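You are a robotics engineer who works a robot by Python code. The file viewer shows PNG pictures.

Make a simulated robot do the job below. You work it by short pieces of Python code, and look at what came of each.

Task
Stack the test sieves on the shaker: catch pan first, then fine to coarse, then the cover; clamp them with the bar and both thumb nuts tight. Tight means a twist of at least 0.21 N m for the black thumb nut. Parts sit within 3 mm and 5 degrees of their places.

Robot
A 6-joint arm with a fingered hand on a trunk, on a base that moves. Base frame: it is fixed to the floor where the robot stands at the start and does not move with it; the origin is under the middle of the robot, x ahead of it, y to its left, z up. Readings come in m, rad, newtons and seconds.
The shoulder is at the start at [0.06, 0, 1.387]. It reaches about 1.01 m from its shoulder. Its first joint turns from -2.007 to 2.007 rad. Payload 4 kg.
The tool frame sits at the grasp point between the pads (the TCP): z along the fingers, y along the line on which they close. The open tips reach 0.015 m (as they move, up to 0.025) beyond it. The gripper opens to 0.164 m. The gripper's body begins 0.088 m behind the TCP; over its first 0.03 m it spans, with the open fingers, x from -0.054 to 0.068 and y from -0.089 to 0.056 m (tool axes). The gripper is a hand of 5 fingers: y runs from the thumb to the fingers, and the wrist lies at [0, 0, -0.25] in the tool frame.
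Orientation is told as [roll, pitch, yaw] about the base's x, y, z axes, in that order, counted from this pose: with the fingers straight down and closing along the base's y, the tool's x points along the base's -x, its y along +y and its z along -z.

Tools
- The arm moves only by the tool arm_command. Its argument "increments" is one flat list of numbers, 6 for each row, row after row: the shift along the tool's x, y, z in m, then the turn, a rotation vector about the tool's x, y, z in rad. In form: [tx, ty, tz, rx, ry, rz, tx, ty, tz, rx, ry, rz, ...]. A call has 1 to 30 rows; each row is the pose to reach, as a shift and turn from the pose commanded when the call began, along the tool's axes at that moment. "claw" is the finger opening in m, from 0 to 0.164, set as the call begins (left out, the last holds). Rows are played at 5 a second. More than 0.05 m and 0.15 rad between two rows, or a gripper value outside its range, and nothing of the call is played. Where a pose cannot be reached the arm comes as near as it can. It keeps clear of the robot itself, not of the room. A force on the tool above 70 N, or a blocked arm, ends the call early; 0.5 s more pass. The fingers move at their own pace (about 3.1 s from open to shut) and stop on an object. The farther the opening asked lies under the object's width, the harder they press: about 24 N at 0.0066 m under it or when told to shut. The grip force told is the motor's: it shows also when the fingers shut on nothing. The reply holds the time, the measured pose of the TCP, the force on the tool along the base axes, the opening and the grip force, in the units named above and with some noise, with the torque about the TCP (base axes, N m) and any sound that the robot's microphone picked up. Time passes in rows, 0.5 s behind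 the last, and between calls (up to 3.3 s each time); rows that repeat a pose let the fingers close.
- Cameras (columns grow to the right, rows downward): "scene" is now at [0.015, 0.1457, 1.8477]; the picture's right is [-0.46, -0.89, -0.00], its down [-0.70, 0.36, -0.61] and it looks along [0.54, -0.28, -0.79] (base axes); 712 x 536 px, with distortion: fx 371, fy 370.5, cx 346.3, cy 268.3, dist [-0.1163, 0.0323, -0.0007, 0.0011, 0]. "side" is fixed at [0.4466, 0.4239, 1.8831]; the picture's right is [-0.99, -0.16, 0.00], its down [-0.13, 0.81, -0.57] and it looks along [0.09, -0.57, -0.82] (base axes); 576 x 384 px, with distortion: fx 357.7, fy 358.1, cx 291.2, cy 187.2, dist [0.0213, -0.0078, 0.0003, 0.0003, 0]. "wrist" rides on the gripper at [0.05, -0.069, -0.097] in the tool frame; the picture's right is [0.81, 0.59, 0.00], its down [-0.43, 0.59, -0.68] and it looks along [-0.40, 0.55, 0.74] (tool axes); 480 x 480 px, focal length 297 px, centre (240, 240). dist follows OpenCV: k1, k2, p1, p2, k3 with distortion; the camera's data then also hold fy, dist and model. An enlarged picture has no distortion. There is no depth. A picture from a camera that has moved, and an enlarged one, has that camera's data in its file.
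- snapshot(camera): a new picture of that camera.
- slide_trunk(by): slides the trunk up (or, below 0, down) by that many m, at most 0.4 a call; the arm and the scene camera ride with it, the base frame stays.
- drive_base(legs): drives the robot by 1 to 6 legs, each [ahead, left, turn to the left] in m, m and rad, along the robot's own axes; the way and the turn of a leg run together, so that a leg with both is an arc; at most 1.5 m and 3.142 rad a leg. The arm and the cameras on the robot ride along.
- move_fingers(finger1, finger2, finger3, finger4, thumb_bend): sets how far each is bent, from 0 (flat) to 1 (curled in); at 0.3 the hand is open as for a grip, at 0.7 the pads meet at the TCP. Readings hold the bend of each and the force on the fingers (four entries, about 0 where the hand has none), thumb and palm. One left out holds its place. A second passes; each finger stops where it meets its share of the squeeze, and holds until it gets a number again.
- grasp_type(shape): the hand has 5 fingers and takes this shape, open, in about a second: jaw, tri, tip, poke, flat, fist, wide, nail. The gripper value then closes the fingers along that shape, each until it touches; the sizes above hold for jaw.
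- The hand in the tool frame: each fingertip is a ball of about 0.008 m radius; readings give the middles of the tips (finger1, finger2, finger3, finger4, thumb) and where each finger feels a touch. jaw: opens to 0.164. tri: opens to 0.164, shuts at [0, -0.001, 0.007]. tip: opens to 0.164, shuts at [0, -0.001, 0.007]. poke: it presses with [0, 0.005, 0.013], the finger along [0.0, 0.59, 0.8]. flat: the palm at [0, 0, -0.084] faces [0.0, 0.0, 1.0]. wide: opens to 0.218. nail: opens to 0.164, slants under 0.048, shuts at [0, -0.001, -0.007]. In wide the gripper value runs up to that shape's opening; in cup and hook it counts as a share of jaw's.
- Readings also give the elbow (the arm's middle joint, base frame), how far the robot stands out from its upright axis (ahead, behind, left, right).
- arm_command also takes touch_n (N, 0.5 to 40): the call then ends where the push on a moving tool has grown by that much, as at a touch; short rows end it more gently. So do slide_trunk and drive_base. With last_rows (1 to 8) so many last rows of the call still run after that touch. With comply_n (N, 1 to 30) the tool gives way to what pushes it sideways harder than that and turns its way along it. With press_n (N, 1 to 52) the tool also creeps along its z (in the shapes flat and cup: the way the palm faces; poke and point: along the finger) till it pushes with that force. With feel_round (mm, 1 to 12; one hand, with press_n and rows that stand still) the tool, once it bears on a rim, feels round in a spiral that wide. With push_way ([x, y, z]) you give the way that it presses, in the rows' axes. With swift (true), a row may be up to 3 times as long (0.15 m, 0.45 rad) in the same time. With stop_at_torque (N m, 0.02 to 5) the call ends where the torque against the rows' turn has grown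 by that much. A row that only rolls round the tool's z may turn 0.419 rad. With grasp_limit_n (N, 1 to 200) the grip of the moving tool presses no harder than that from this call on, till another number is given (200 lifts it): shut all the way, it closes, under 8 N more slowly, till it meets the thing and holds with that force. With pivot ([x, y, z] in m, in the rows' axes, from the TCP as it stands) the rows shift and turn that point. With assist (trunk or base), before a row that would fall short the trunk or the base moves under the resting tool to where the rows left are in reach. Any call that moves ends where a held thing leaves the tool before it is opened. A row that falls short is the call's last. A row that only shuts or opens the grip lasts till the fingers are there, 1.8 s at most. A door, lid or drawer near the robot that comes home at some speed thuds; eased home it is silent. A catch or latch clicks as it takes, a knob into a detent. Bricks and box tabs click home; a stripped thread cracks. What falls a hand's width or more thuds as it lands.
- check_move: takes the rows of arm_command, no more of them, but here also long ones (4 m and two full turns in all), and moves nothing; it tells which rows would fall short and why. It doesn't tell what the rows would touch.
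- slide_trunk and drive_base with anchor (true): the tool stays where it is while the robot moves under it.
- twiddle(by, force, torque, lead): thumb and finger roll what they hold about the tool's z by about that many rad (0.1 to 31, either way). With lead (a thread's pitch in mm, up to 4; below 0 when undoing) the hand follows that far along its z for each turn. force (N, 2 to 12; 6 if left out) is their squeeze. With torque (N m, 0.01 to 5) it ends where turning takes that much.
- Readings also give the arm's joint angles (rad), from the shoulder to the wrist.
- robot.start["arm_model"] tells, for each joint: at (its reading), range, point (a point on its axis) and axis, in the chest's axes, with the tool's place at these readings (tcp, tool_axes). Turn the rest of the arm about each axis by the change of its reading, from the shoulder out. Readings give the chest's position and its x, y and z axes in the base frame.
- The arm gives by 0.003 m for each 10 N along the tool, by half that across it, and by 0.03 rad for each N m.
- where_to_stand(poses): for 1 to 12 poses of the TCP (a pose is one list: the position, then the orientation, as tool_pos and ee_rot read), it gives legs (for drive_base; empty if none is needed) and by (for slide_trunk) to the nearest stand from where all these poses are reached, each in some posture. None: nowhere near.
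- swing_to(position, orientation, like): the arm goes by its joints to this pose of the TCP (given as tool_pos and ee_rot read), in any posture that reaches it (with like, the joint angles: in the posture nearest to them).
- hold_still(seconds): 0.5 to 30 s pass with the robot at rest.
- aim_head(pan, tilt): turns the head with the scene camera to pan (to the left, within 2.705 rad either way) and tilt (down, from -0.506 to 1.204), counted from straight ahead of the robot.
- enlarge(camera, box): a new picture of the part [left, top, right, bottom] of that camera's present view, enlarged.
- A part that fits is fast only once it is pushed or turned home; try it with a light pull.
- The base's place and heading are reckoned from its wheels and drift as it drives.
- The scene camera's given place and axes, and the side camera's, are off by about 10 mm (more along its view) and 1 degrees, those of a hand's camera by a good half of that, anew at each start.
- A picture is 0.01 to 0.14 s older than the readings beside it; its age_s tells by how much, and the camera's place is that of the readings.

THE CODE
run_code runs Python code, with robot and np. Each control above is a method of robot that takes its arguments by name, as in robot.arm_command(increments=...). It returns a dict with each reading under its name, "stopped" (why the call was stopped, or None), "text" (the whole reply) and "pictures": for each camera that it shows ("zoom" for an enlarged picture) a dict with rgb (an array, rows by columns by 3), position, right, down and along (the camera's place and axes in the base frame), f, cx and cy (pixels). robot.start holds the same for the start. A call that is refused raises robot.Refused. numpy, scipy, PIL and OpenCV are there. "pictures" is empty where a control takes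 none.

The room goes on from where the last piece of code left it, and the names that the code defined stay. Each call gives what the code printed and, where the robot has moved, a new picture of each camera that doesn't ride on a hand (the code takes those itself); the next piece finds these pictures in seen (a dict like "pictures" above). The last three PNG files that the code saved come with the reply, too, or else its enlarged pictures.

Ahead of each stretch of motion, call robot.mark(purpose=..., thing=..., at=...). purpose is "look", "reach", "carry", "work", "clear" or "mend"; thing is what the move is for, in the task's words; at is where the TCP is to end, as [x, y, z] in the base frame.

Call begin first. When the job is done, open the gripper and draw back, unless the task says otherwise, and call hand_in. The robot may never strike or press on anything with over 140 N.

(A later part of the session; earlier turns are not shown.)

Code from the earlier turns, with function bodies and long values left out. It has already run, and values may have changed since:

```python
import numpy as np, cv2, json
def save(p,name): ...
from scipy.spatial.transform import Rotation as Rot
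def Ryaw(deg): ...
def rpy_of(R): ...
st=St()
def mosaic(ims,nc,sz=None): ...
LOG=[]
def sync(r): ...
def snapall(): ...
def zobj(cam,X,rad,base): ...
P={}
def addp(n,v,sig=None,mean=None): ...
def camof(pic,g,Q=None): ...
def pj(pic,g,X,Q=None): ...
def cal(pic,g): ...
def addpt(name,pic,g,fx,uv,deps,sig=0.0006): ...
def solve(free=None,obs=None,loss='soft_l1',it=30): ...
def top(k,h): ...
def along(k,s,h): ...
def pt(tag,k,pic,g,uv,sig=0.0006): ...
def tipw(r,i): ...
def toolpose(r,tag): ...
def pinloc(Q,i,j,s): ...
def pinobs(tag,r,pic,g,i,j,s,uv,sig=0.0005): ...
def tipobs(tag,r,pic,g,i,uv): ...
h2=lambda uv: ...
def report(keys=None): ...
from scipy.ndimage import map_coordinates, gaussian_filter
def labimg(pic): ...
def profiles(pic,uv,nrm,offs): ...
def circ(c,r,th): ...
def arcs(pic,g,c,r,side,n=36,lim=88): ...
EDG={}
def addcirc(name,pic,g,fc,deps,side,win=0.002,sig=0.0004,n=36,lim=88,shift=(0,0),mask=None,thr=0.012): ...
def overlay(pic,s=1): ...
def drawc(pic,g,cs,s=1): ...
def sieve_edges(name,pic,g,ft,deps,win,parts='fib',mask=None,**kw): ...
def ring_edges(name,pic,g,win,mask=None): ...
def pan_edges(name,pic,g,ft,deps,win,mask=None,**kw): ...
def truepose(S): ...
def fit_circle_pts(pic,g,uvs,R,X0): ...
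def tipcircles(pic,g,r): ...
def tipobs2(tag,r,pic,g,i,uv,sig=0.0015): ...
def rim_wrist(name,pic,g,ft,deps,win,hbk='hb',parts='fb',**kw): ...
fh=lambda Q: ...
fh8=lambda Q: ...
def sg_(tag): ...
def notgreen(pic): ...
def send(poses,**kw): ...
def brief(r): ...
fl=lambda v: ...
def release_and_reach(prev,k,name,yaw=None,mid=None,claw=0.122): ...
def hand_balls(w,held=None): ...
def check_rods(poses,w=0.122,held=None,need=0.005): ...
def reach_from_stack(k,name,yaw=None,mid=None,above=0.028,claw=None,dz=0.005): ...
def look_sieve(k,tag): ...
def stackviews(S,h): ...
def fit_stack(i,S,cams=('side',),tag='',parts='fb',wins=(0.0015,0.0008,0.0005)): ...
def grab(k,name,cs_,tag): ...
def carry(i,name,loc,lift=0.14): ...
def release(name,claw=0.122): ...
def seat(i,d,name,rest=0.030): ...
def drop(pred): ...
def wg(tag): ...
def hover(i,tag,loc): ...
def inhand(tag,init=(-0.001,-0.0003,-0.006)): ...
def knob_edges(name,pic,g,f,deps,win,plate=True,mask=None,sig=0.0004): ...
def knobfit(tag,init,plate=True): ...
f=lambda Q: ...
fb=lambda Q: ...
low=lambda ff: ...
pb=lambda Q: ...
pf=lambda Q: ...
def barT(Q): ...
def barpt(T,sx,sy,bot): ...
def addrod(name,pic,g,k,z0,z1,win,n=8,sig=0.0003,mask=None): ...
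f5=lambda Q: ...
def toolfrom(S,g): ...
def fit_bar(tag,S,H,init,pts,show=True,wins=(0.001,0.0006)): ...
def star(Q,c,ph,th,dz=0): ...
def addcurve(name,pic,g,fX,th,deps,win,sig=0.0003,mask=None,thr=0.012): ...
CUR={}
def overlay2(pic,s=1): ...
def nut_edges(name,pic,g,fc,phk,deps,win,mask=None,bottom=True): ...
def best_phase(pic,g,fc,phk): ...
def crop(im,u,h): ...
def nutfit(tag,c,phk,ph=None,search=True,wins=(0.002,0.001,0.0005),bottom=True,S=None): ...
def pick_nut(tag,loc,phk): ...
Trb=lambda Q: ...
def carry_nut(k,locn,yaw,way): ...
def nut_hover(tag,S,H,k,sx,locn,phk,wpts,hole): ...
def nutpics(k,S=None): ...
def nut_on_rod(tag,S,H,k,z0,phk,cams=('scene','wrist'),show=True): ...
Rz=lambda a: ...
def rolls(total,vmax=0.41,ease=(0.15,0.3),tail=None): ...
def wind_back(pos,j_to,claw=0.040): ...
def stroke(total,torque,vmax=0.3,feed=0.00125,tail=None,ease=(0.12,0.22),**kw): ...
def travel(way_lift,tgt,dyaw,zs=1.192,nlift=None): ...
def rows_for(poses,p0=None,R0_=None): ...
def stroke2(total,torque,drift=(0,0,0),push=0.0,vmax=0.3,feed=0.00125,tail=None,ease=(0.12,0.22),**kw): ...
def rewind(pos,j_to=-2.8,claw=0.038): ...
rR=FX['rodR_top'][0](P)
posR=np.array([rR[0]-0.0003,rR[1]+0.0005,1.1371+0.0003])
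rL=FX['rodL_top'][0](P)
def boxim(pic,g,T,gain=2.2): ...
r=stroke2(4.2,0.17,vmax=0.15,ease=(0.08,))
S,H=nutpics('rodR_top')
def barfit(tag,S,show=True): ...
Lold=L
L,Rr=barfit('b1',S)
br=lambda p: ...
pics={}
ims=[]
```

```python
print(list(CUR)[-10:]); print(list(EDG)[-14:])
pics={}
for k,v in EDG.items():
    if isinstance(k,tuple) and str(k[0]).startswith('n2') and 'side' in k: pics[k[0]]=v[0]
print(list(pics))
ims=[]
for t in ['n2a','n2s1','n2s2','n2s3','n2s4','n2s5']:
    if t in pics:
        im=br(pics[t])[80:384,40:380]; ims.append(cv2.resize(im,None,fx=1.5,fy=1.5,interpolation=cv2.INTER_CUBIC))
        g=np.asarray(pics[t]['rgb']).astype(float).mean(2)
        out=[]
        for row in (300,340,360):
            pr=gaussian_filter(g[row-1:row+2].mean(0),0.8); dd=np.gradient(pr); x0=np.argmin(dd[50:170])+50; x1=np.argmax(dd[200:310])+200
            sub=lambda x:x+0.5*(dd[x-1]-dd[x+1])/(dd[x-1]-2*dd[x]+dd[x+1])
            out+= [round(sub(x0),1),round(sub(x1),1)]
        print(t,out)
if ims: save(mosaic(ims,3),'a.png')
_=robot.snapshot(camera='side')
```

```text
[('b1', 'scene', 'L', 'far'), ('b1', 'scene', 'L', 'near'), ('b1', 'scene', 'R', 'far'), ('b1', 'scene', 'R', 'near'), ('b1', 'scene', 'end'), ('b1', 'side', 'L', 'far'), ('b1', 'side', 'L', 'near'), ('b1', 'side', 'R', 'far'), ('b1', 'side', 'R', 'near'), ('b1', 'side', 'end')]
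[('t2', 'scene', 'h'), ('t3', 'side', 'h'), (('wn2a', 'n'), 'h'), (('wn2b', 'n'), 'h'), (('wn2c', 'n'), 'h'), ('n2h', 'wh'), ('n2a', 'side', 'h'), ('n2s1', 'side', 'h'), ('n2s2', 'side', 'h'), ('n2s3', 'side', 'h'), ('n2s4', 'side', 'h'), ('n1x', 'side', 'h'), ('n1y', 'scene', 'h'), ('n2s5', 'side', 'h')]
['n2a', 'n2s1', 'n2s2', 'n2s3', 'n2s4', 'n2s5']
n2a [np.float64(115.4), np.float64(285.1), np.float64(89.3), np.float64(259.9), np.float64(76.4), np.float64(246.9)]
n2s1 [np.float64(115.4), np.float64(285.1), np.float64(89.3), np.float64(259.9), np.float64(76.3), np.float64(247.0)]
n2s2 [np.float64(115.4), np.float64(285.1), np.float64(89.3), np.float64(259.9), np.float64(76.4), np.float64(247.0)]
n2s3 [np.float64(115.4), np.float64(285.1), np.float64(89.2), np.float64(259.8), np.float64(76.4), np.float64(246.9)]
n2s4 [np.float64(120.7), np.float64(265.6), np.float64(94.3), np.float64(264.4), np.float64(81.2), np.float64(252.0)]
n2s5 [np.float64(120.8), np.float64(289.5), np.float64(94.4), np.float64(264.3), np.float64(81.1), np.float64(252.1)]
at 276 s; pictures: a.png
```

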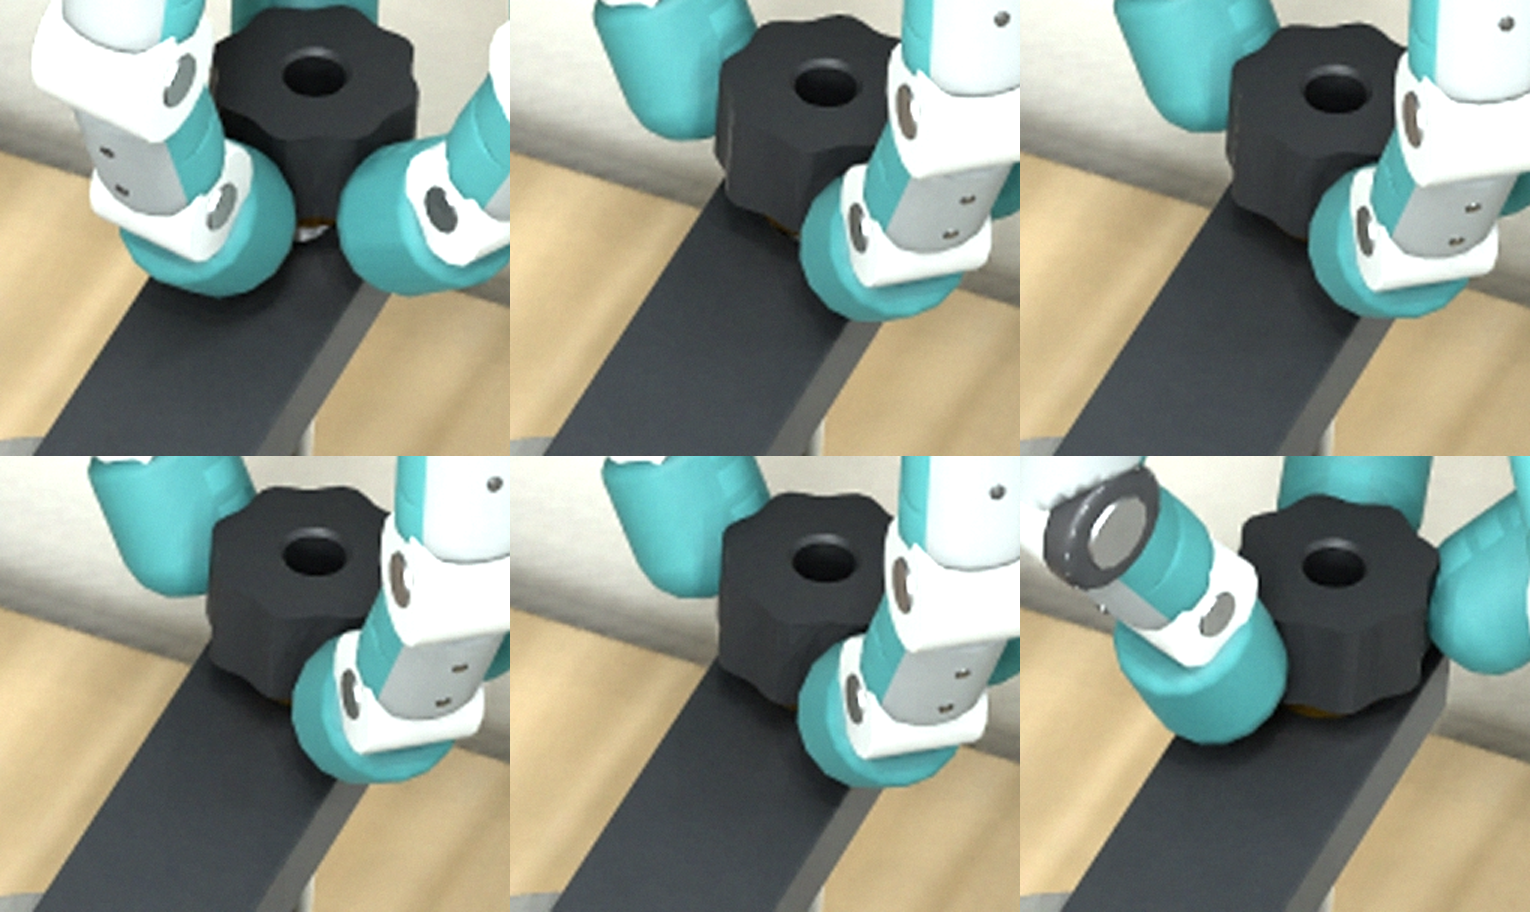

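```python
robot.mark(purpose='work',thing='right thumb nut',at=[float(x) for x in st.p])
r=stroke2(1.48,0.17,vmax=0.15,ease=(0.08,))
print(r['text'][:200])
S,H=nutpics('rodR_top')
z=nut_on_rod('n2s6',S,H,'rodR_top',1.1327,'phh',cams=('side',)); print(st.p)
```

```text
t 278.4 stop None pos [ 0.498  -0.5303  1.1316] rot [-0.23, -0.23, 55.86] F [-1.0, -0.7, -0.4] T [0.01, 0.03, 0.01] w 0.0249 ff 15.2 [0.0, 9.3, 12.8, 0.0, 18.0, 0.1]
turned 1.473 of 1.48 j7 2.871 [None, [0.0072, 0.0109, 0.0059], [-0.01, 0.0133, 0.0062], None, [-0.0005, -0.0136, 0.0062]] None
time: 278.4
tool_pos: [0.498, -0.5303, 1.1316]
ee_rot: [-0.004, -0.004, 0.975]
wrist_force: [-1.0, -0.7, -0.4]
ft_torque: [0.01, 0.03, 0.01]
gripper_width: 0.0249
finger_force: 15.2
shape: tip
bend: [
nut top z 1.1326 +- 0.0002 above bar 0.0185 xy [-0.0001 -0.    ] phase 40.7
[ 0.49857497 -0.52943714  1.13287   ]
at 278 s; pictures: scene, side, a.png
```

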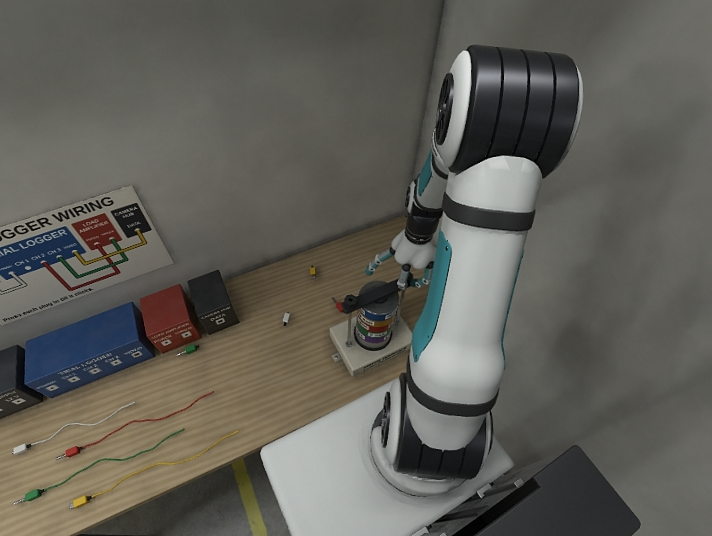

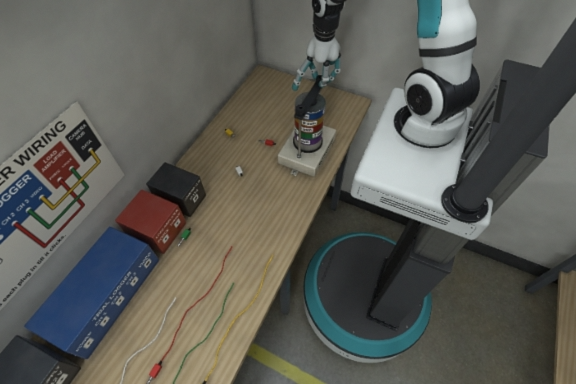

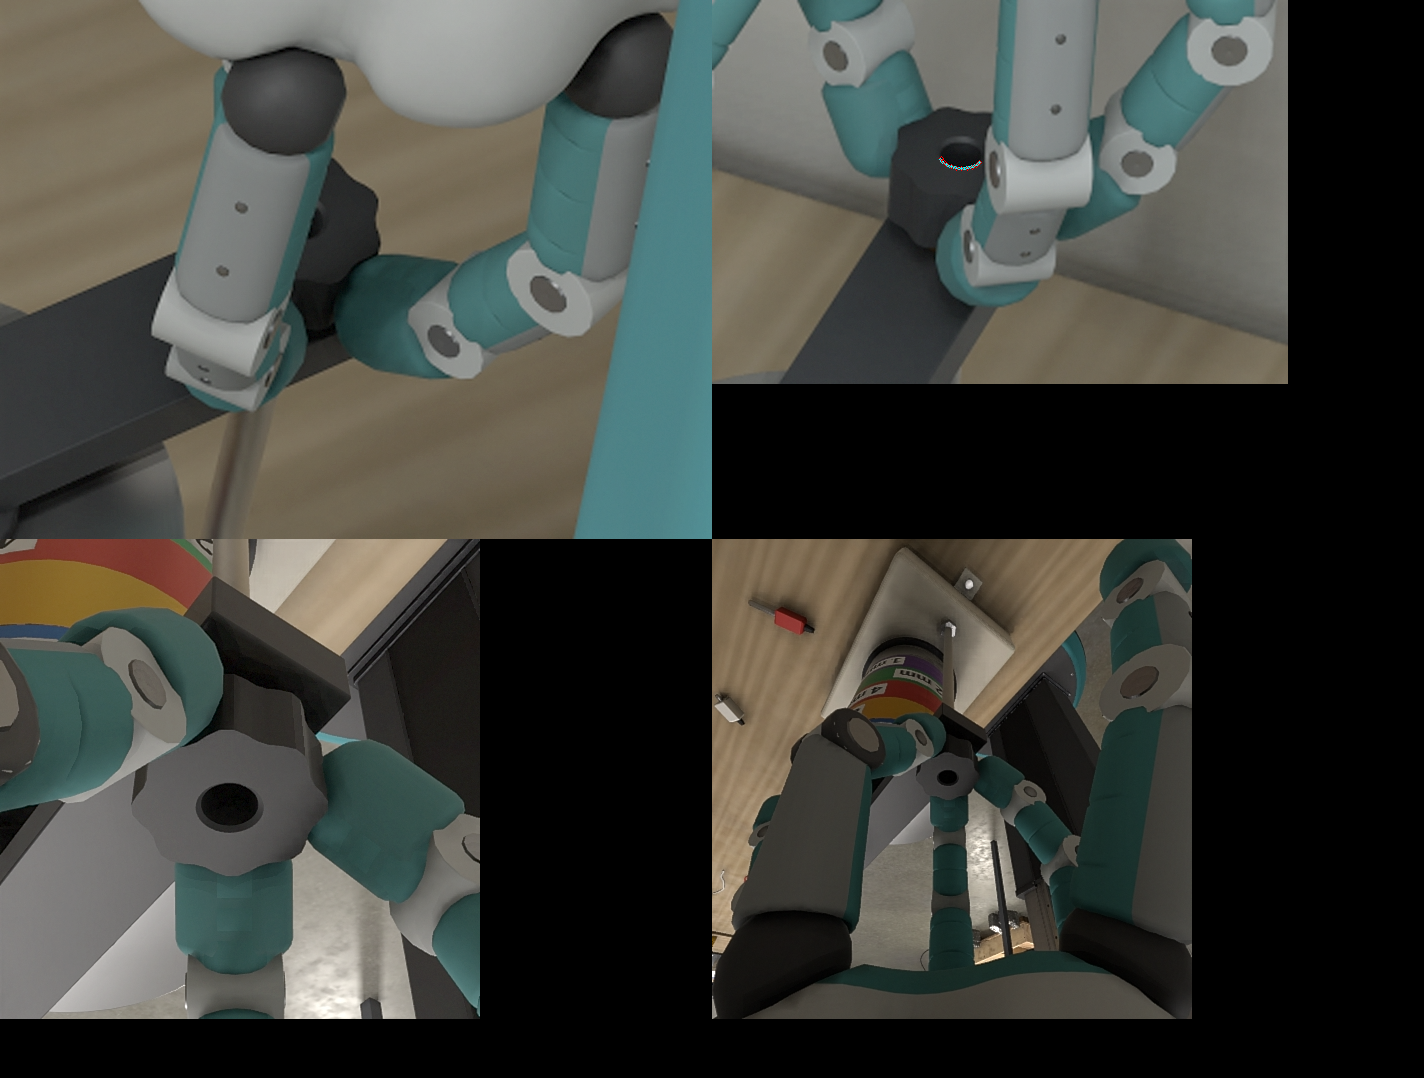

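```python
posR[2]=1.1326+0.0005; posR[0]+=0.0002
robot.mark(purpose='work',thing='right thumb nut',at=[float(x) for x in posR])
r=rewind(posR)
r=send([(st.p,st.R)],claw=0.005,grasp_limit_n=20)
r=stroke2(5.6,0.14,vmax=0.2,ease=(0.1,))
print(r['text'][:330])
S,H=nutpics('rodR_top')
z=nut_on_rod('n2s7',S,H,'rodR_top',1.1318,'phh',cams=('side',)); print(st.p)
```

```text
t 283.0 stop None pos [ 0.4978 -0.5313  1.1348] rot [0.06, -0.23, 20.97] F [0.4, 0.1, 0.0] T [0.0, -0.01, 0.04] w 0.0399 ff 0.1 [0.1, 0.1, 0.0, 0.0, 0.1, 0.0]
t 284.3 stop None pos [ 0.497  -0.5311  1.1329] rot [0.23, -0.11, 20.51] F [-1.3, 0.1, 0.1] T [-0.02, 0.0, -0.05] w 0.027 ff 14.1 [0.0, 7.1, 8.2, 0.1, 11.1, 0.1]
   | mean force: [-0.43, 0.57, 0.8]
t 288.1 stop stopped in row 17: the torque grew by the amount asked; the commanded pose is now the measured one pos [ 0.5002 -0.5295  1.1324] rot [-0.17, 0.17, -149.66] F [1.9, 3.2, 0.1] T [0.01, -0.01, 0.12] w 0.0269 ff 20.2 [0.0, 9.3, 10.4, 0.0, 16.4, 0.0]
turned 2.976 of 5.6 j7 0.183 [None, [0.0093, 0.0101, 0.0046], [-0.0105, 0.0107, 0.0055], None, [-0.0013, -0.0141, 0.0048]] None
time: 288.1
tool_pos: [0.5002, -0.5295, 1.1324]
ee_rot: [-0.003, 0.003, -2.612]
wrist_force: [1.9, 3.2, 0.1]
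ft_torque: [0.01, -0.01, 0.12]
gripper_width: 0.0269
finger_force: 20.2
shape: tip
bend: [0.17, 0.66, 0.65, 0.27, 0.63]
finger forces: [0.0, 9.3, 10.4, 0.0, 16.4, 0.0]
fingertips: [[0.0998, -0.032, -0.0002], [0.0119, 0.01
nut top z 1.1319 +- 0.0002 above bar 0.0178 xy [-0.0001 -0.    ] phase 40.7
[ 0.49877497 -0.52943714  1.13250794]
at 288 s; pictures: scene, side, a.png
```

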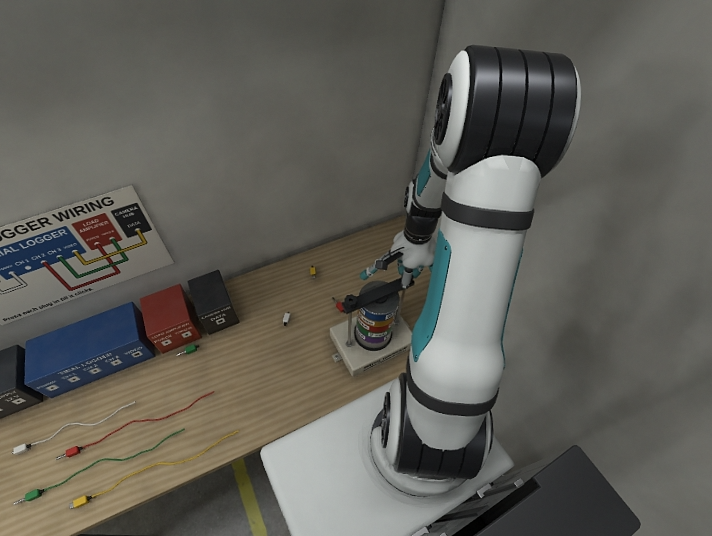

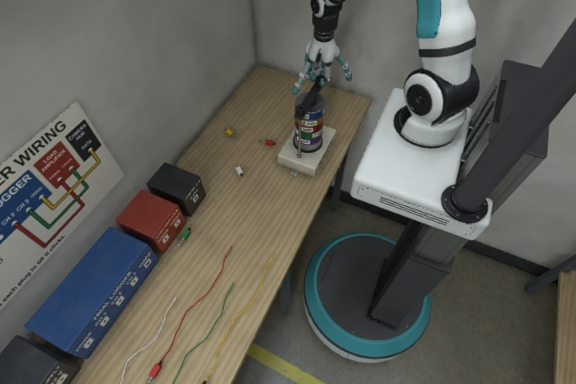

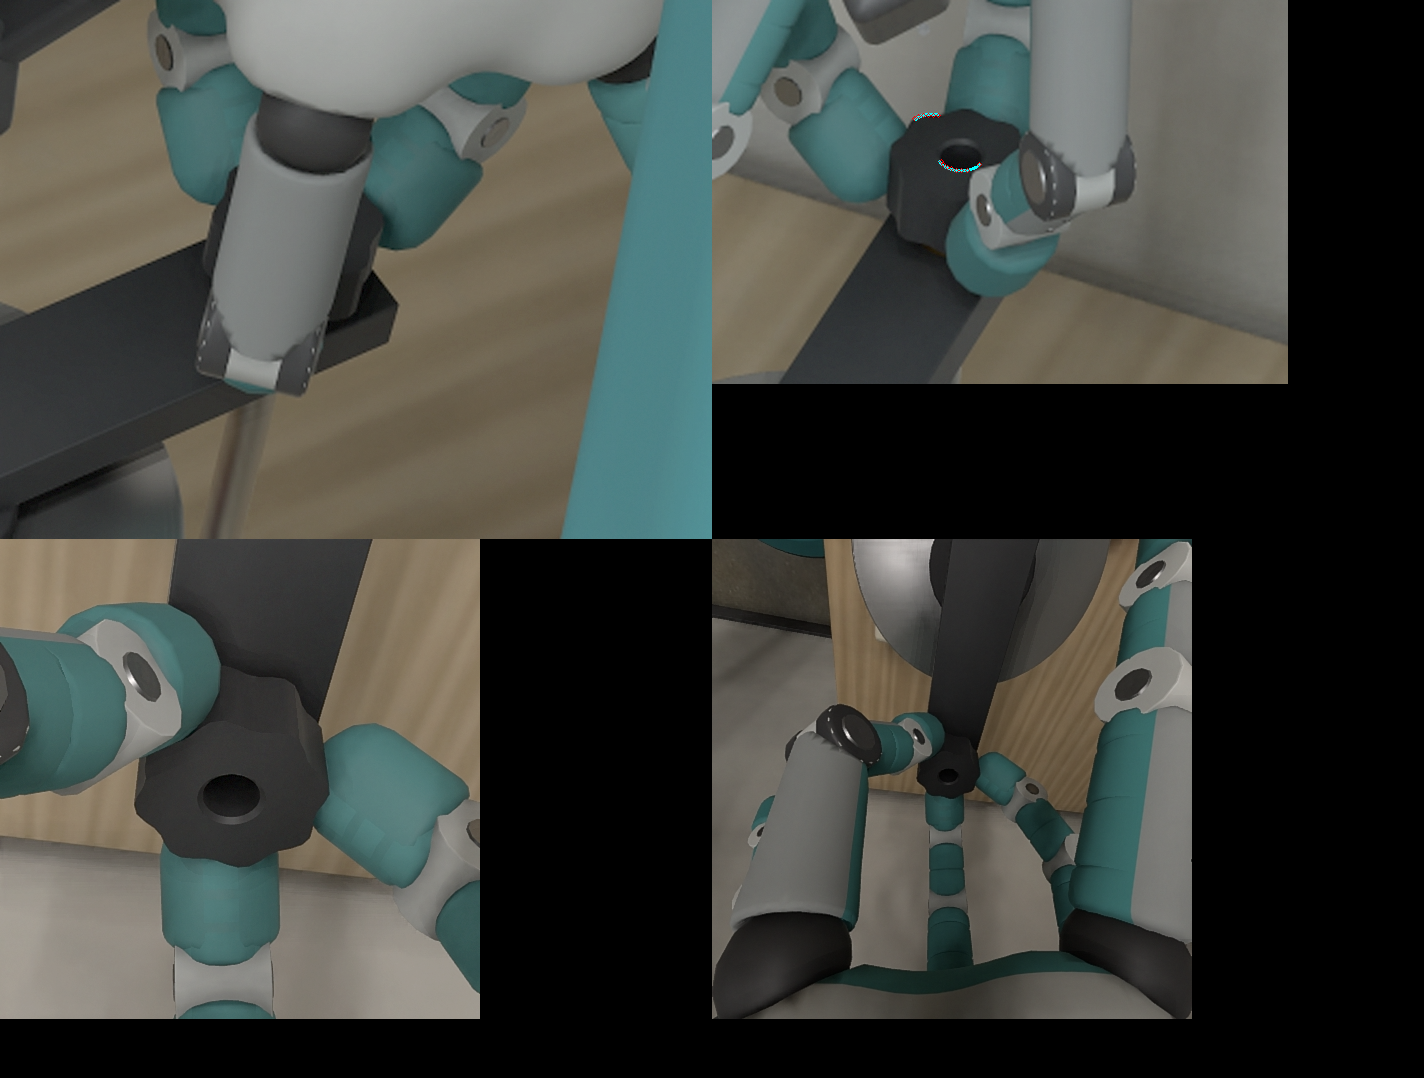

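```python
robot.mark(purpose='work',thing='right thumb nut',at=[float(x) for x in st.p])
Hprev=H
# start from the measured pose, as the controller does after a torque stop
r=stroke2(1.2,0.15,vmax=0.045,ease=(0.03,),grasp_limit_n=30)
print(r['text'][:520])
S,H=nutpics('rodR_top')
```

```text
t 289.7 stop stopped in row 5: the torque grew by the amount asked; the commanded pose is now the measured one pos [ 0.4991 -0.5289  1.1339] rot [-0.11, -0.06, -158.14] F [1.2, 1.8, -0.5] T [-0.02, -0.08, 0.22] w 0.0269 ff 23.9 [0.0, 15.1, 13.6, 0.1, 19.5, 0.0]
turned 0.157 of 1.2 j7 0.34 [None, [0.01, 0.0097, 0.006], [-0.0085, 0.0124, 0.006], None, [-0.0006, -0.0136, 0.0047]] None
time: 289.7
tool_pos: [0.4991, -0.5289, 1.1339]
ee_rot: [-0.002, -0.001, -2.76]
wrist_force: [1.2, 1.8, -0.5]
ft_torque: [-0.02, -0.08, 0.22]
gripper_width: 0.0269
finger_force: 23.9
shape: tip
bend: [0.17, 0.65, 0.65, 0.27, 0.63]
finger forces: [0.0, 15.1, 13.6, 0.1, 19.5, 0.0]
fingertips: [[0.0998, -0.032, -0.0002], [0.0134, 0.0134, 0.0061], [-0.0112, 0.0157, 0.0065], [-0.0886, -0.0299, 0.0052], [0.0008, -0.0176, 0.0048]]
touch: [-, [0.01, 0.0097, 0.006], [-0.0085, 0.0124, 0.006], -, [-0.0006, -0.0136, 0.0047]]
j
at 290 s; pictures: scene, side, a.png
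```

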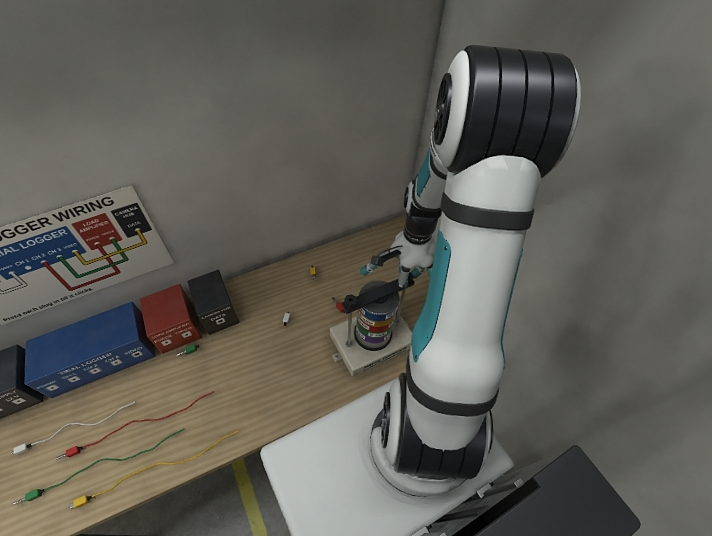

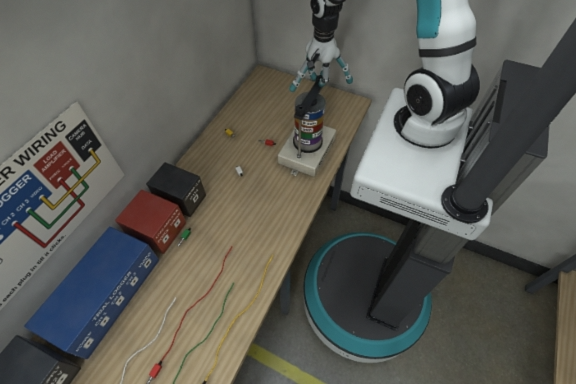

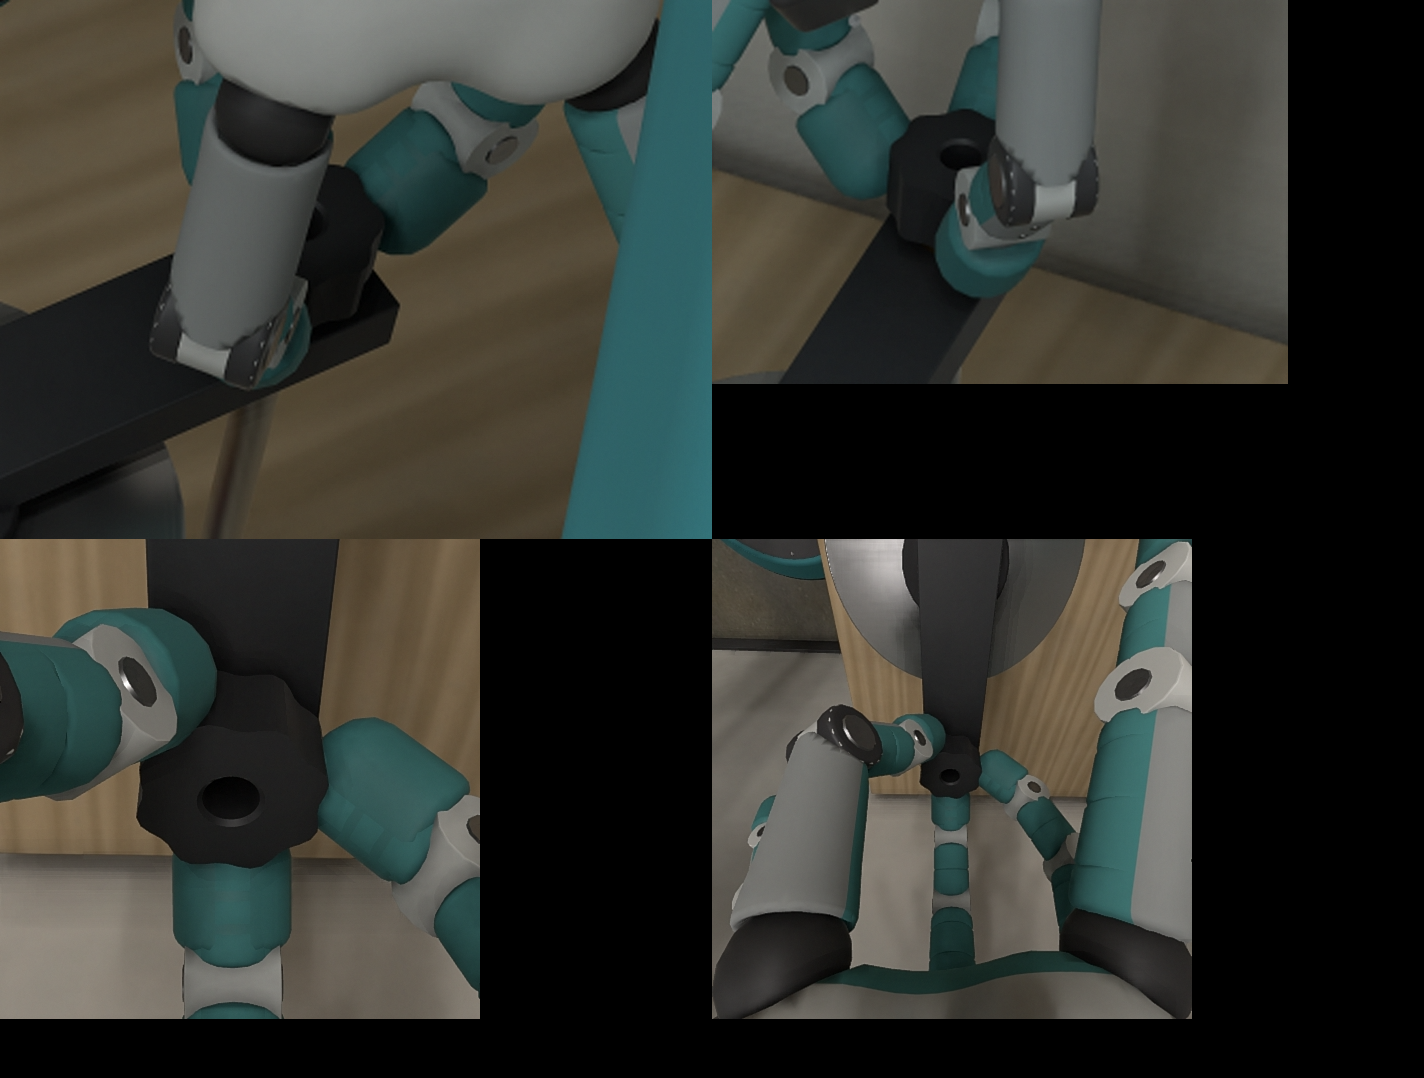

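```python
rs=[robot.snapshot(camera='side') for _ in range(8)]
print([k for k in rs[0] if k!='pictures'])
print([(r_.get('time'),r_.get('ft_torque')) for r_ in rs])
print(rs[0]['text'][:300])
print(np.mean([r_['ft_torque'][2] for r_ in LOG if 'ft_torque' in r_ and r_['finger_force']<1]), np.std([r_['ft_torque'][2] for r_ in LOG if 'ft_torque' in r_ and r_['finger_force']<1]))
```

```text
['stopped', 'text', 'taken']
[(None, None), (None, None), (None, None), (None, None), (None, None), (None, None), (None, None), (None, None)]
taken
0.002142857142857143 0.020991575893757983
at 290 s; pictures: none, as the robot has not moved
```

```python
robot.mark(purpose='work',thing='right thumb nut',at=[float(x) for x in st.p])
H1=H
r=stroke2(0.4,0.10,vmax=0.025,ease=(0.02,))
print(r['text'][:520])
S,H=nutpics('rodR_top')
save(mosaic([br(Hprev['wrist']),br(H1['wrist']),br(H['wrist']),br(Hprev['side']),br(H1['side']),br(H['side'])],3),'a.png')
```

```text
t 291.1 stop stopped in row 4: the torque grew by the amount asked; the commanded pose is now the measured one pos [ 0.4992 -0.5288  1.1339] rot [-0.06, -0.17, -160.94] F [1.8, 2.0, 0.6] T [-0.03, -0.07, 0.35] w 0.027 ff 24.7 [0.0, 16.8, 15.1, 0.0, 20.0, 0.0]
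turned 0.053 of 0.4 j7 0.393 [None, [0.0086, 0.0096, 0.0066], [-0.0087, 0.0125, 0.0066], None, [0.0, -0.0136, 0.0048]] None
time: 291.1
tool_pos: [0.4992, -0.5288, 1.1339]
ee_rot: [-0.001, -0.003, -2.809]
wrist_force: [1.8, 2.0, 0.6]
ft_torque: [-0.03, -0.07, 0.35]
gripper_width: 0.027
finger_force: 24.7
shape: tip
bend: [0.17, 0.65, 0.65, 0.27, 0.63]
finger forces: [0.0, 16.8, 15.1, 0.0, 20.0, 0.0]
fingertips: [[0.0998, -0.032, -0.0002], [0.0133, 0.0146, 0.0054], [-0.0112, 0.0157, 0.0065], [-0.0886, -0.0299, 0.0052], [0.0008, -0.0176, 0.0048]]
touch: [-, [0.0086, 0.0096, 0.0066], [-0.0087, 0.0125, 0.0066], -, [0.0, -0.0136, 0.0048]]
jo
at 291 s; pictures: scene, side, a.png
```

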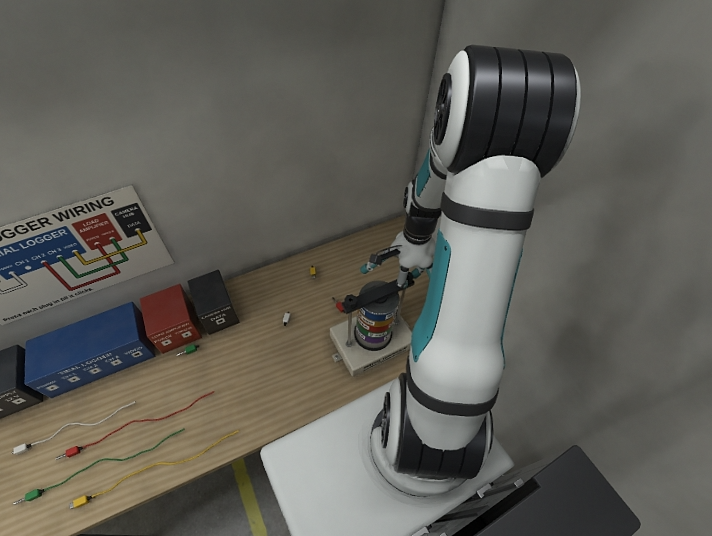

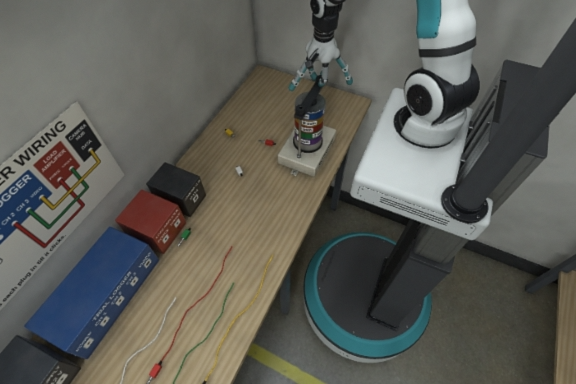

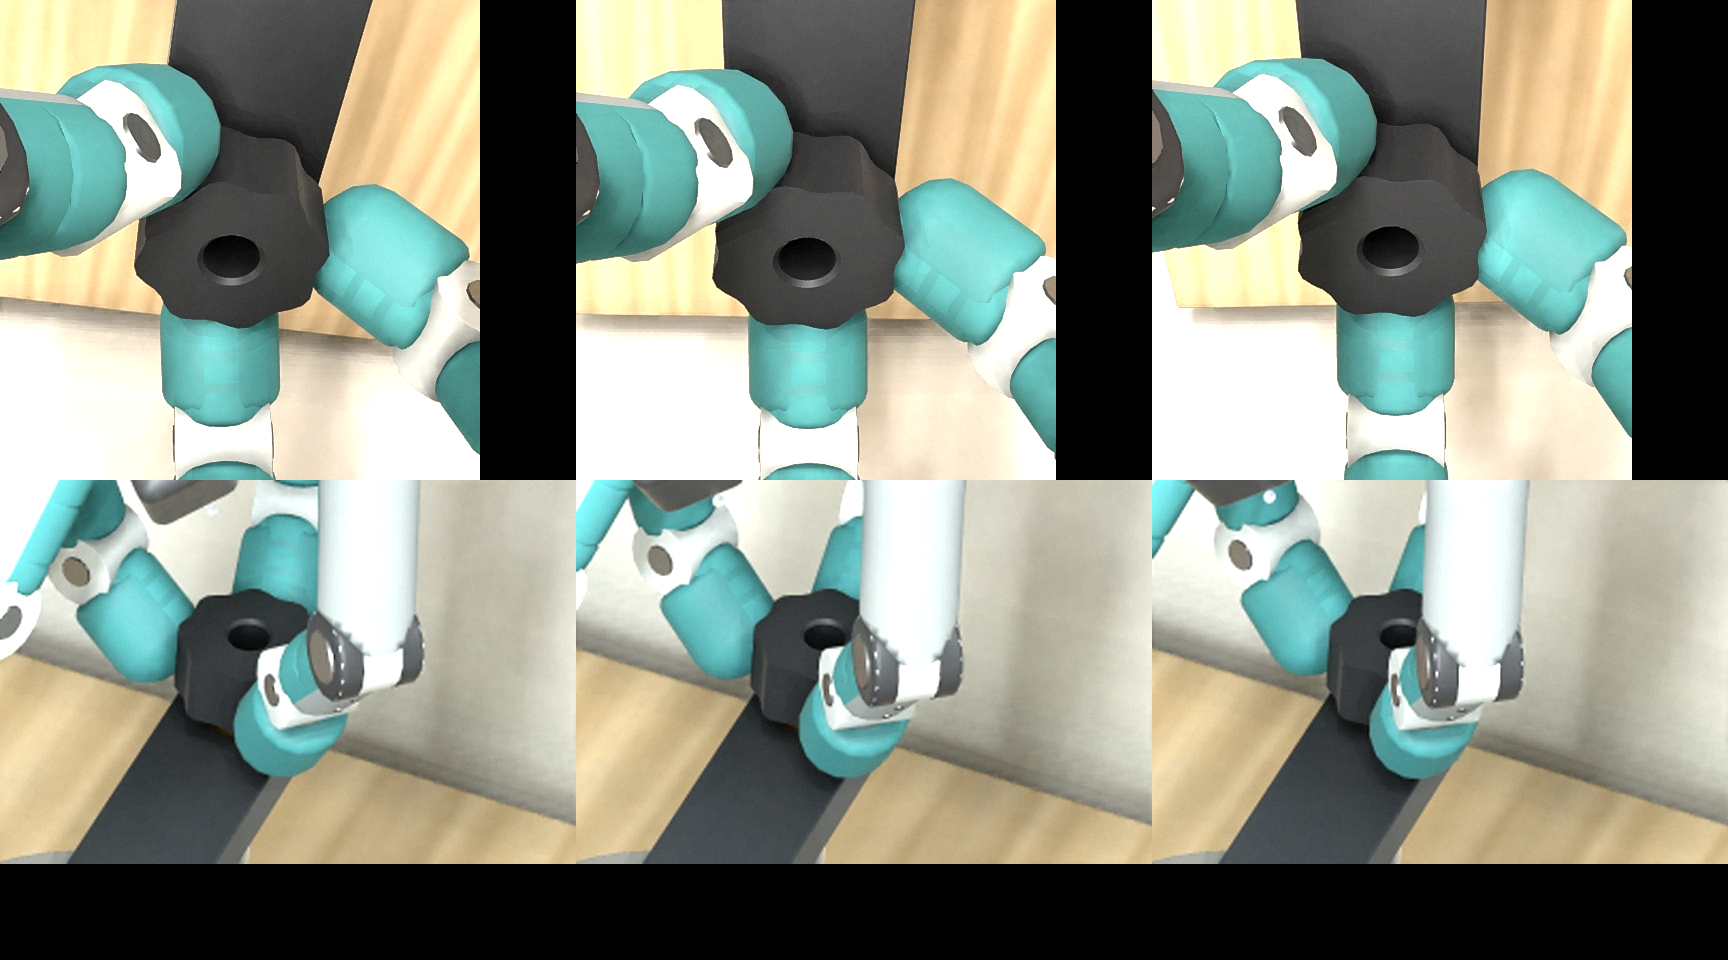

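```python
posL=np.array([rL[0]-0.0004,rL[1]+0.0002,1.1348+0.0005])
robot.mark(purpose='reach',thing='left thumb nut',at=[float(x) for x in posL])
st.R=Ryaw(np.degrees(rpy_of(st.R)[2]))
j=st.last['joint angles'][6]
poses=travel(None,posL,-2.8-j-0.37,zs=1.182)
print(len(poses)); print(np.array([p for p,_ in poses]).round(3))
rows=rows_for([(st.p.copy(),st.R)]+poses)
c=robot.check_move(increments=rows); print(c['text'][:400])
```

```text
17
[[ 0.499 -0.529  1.141]
 [ 0.499 -0.529  1.157]
 [ 0.499 -0.527  1.176]
 [ 0.502 -0.519  1.182]
 [ 0.505 -0.507  1.182]
 [ 0.509 -0.492  1.182]
 [ 0.514 -0.474  1.182]
 [ 0.52  -0.454  1.182]
 [ 0.525 -0.435  1.182]
 [ 0.531 -0.417  1.182]
 [ 0.535 -0.401  1.182]
 [ 0.538 -0.389  1.182]
 [ 0.54  -0.382  1.178]
 [ 0.541 -0.379  1.166]
 [ 0.541 -0.379  1.151]
 [ 0.541 -0.379  1.14 ]
 [ 0.541 -0.379  1.135]]
every row is in reach
fingertips at the last pose, as now bent (base frame): [[0.49, -0.47, 1.135], [0.522, -0.377, 1.129], [0.538, -0.359, 1.129], [0.626, -0.34, 1.129], [0.553, -0.392, 1.13]]
at 291 s; pictures: scene, side
```

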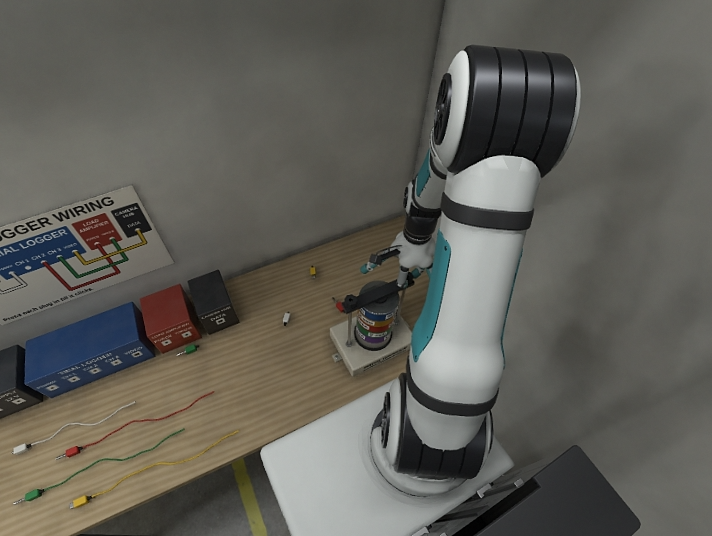

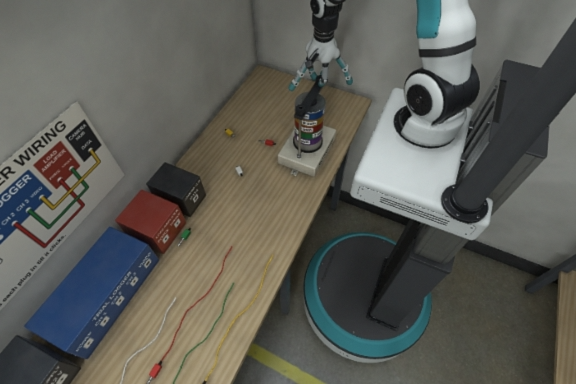

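```python
pt_,Rt=truepose(S); print(np.degrees(rpy_of(Rt)),np.degrees(st.last['ee_rot']),np.degrees(rpy_of(st.R)),pt_,st.last['tool_pos'],st.p)
rp=(np.array(rpy_of(Rt))+np.array(st.last['ee_rot']))/2
st.R=Ryaw(np.degrees(rp[2]))
poses=travel(None,posL,-2.8-j-0.37,zs=1.182)
r=send([(st.p.copy(),st.R)]+poses,claw=0.046,swift=True)
print(r['joint angles'],st.p)
S,H=nutpics('rodL_top')
```

```text
[ 3.93921749e-02 -1.97171606e-01 -1.61046518e+02] [-5.72957795e-02 -1.71887339e-01 -1.60943845e+02] [   0.            0.         -161.48626808] [ 0.50009063 -0.52753759  1.1314198 ] [0.4992, -0.5288, 1.1339] [ 0.49877497 -0.52943714  1.13246617]
t 296.0 stop None pos [ 0.5423 -0.379   1.1351] rot [0.4, 0.11, 42.8] F [0.0, 0.7, -0.7] T [0.01, 0.0, -0.03] w 0.0466 ff 0.0 [0.0, 0.1, 0.0, 0.1, 0.0, 0.0]
[0.218, 0.258, 0.0, 2.372, 0.0, 0.518, -2.794] [ 0.54110227 -0.37924054  1.1353    ]
at 296 s; pictures: scene, side, a.png
```

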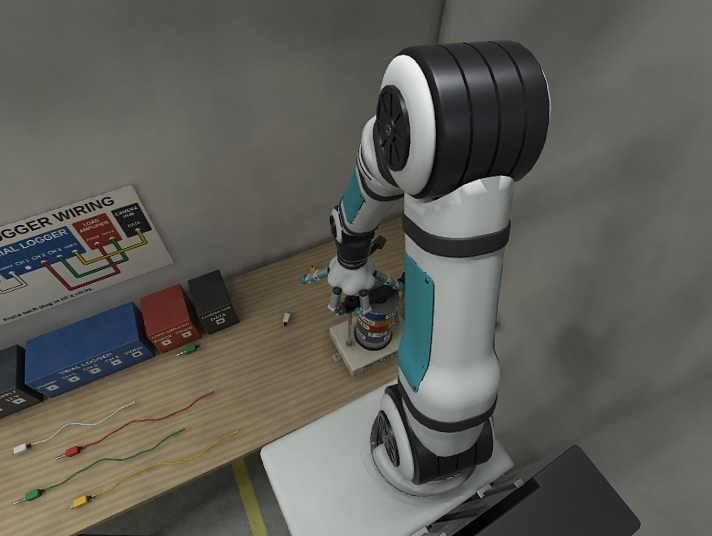

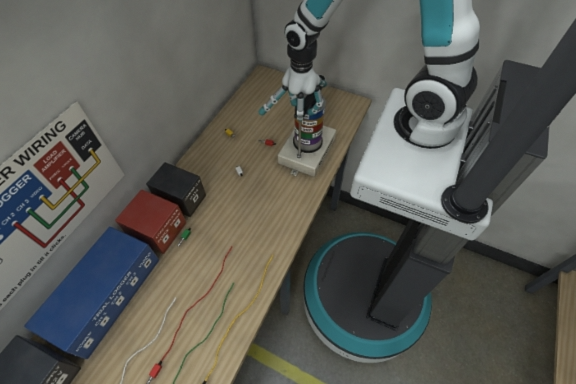

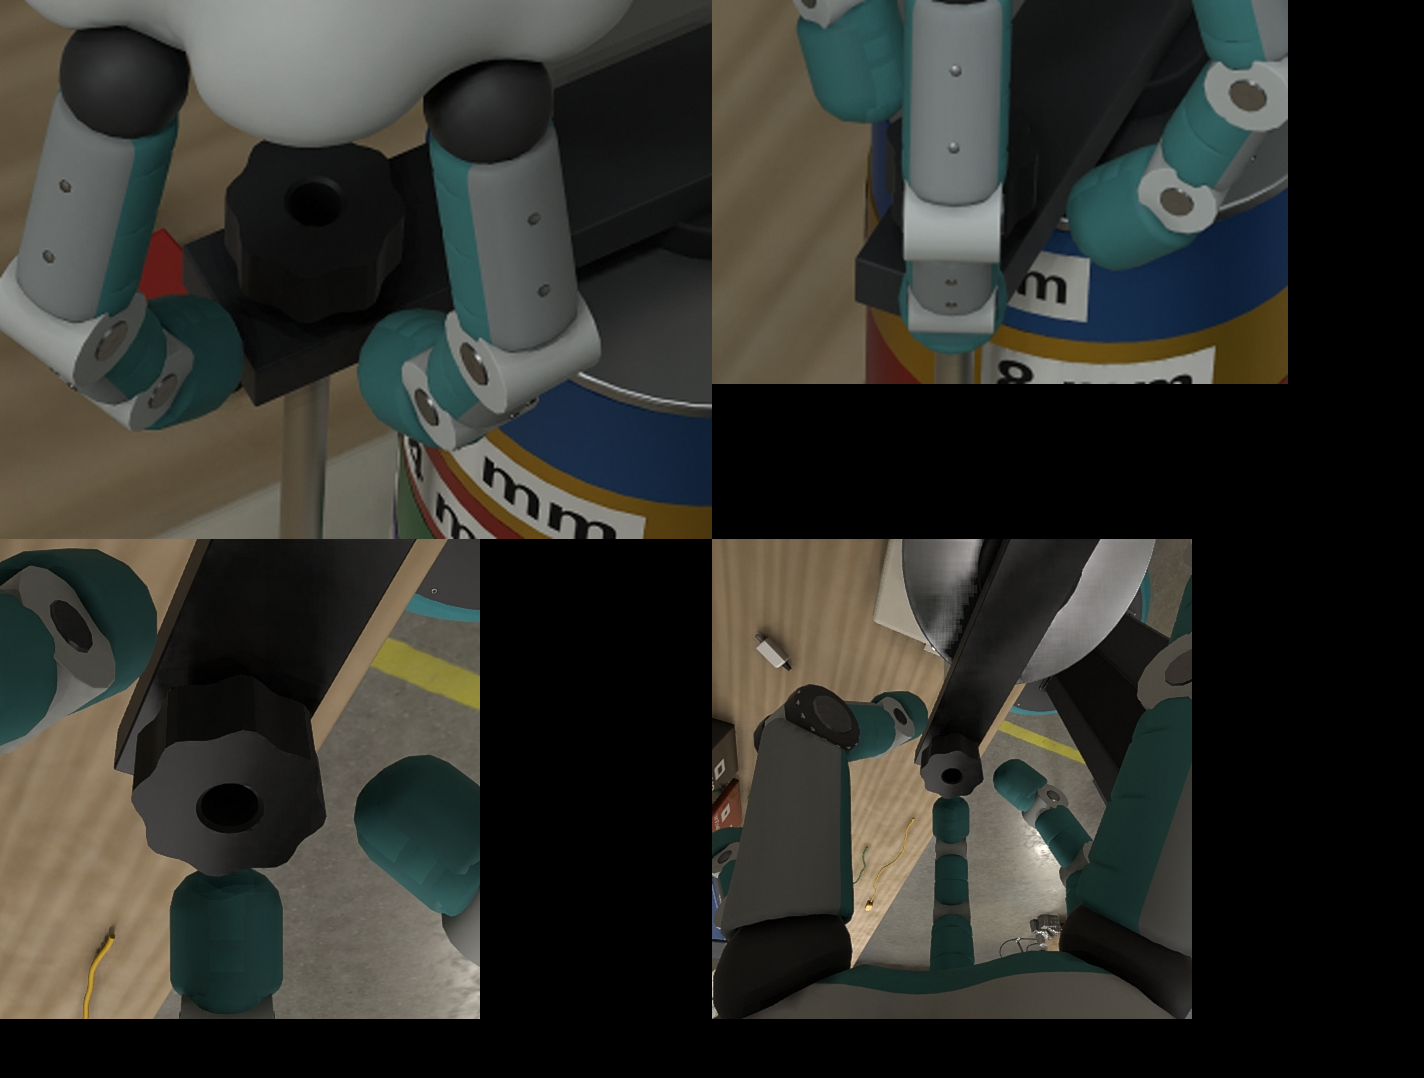

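```python
robot.mark(purpose='work',thing='left thumb nut',at=[float(posL[0]),float(posL[1]),1.133])
r=send([(st.p,st.R)],claw=0.012,grasp_limit_n=10)
r=stroke2(5.6,0.09,vmax=0.36,drift=(-0.0004,0,0))
if not r['stopped']:
    r=rewind(st.p+[0,0,0.0001])
    r=send([(st.p,st.R)],claw=0.012,grasp_limit_n=10)
    r=stroke2(5.6,0.09,vmax=0.36)
S,H=nutpics('rodL_top')
z=nut_on_rod('n1s2',S,H,'rodL_top',1.1326,'phh',cams=('side',)); print(st.p)
```

```text
t 297.3 stop None pos [ 0.5422 -0.3791  1.1349] rot [0.34, 0.11, 42.8] F [-0.1, -0.1, -0.8] T [0.01, 0.01, 0.01] w 0.0283 ff 6.8 [0.1, 4.9, 3.7, 0.0, 7.4, 0.1]
   | mean force: [-0.04, 0.01, 0.41]
t 301.5 stop None pos [ 0.5419 -0.381   1.1327] rot [0.06, 0.06, 81.47] F [-2.6, -3.4, 1.4] T [0.0, 0.03, 0.01] w 0.0283 ff 9.9 [0.0, 4.7, 5.9, 0.1, 8.1, 0.0]
turned 5.609 of 5.6 j7 2.815 [None, [0.0092, 0.0105, 0.0058], [-0.0099, 0.012, 0.0067], None, [-0.001, -0.0137, 0.0051]] None
t 306.2 stop None pos [ 0.5425 -0.3801  1.1351] rot [0.23, 0.17, 43.95] F [-1.1, 0.3, 0.4] T [0.02, -0.01, 0.03] w 0.037 ff 0.1 [0.0, 0.1, 0.0, 0.1, 0.1, 0.1]
t 308.2 stop None pos [ 0.5414 -0.3789  1.134 ] rot [0.46, 0.17, 43.77] F [0.6, 1.5, 0.0] T [0.01, 0.0, 0.03] w 0.0235 ff 9.9 [0.0, 6.7, 6.3, 0.0, 9.2, 0.0]
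   | mean force: [-0.46, 0.77, 0.11]
t 312.3 stop None pos [ 0.5407 -0.3786  1.1336] rot [0.06, 0.06, 82.45] F [-1.7, 2.1, 0.5] T [0.0, 0.02, 0.04] w 0.0229 ff 9.9 [0.0, 6.7, 5.7, 0.0, 9.4, 0.0]
turned 5.606 of 5.6 j7 2.796 [None, [0.0098, 0.0114, 0.0069], [-0.0102, 0.0107, 0.0066], None, [0.0, -0.015, 0.0062]] None
nut top z 1.1326 +- 0.0002 above bar 0.0185 xy [-0.0002 -0.    ] phase 40.5
[ 0.54070227 -0.37924054  1.13317183]
at 312 s; pictures: scene, side, a.png
```

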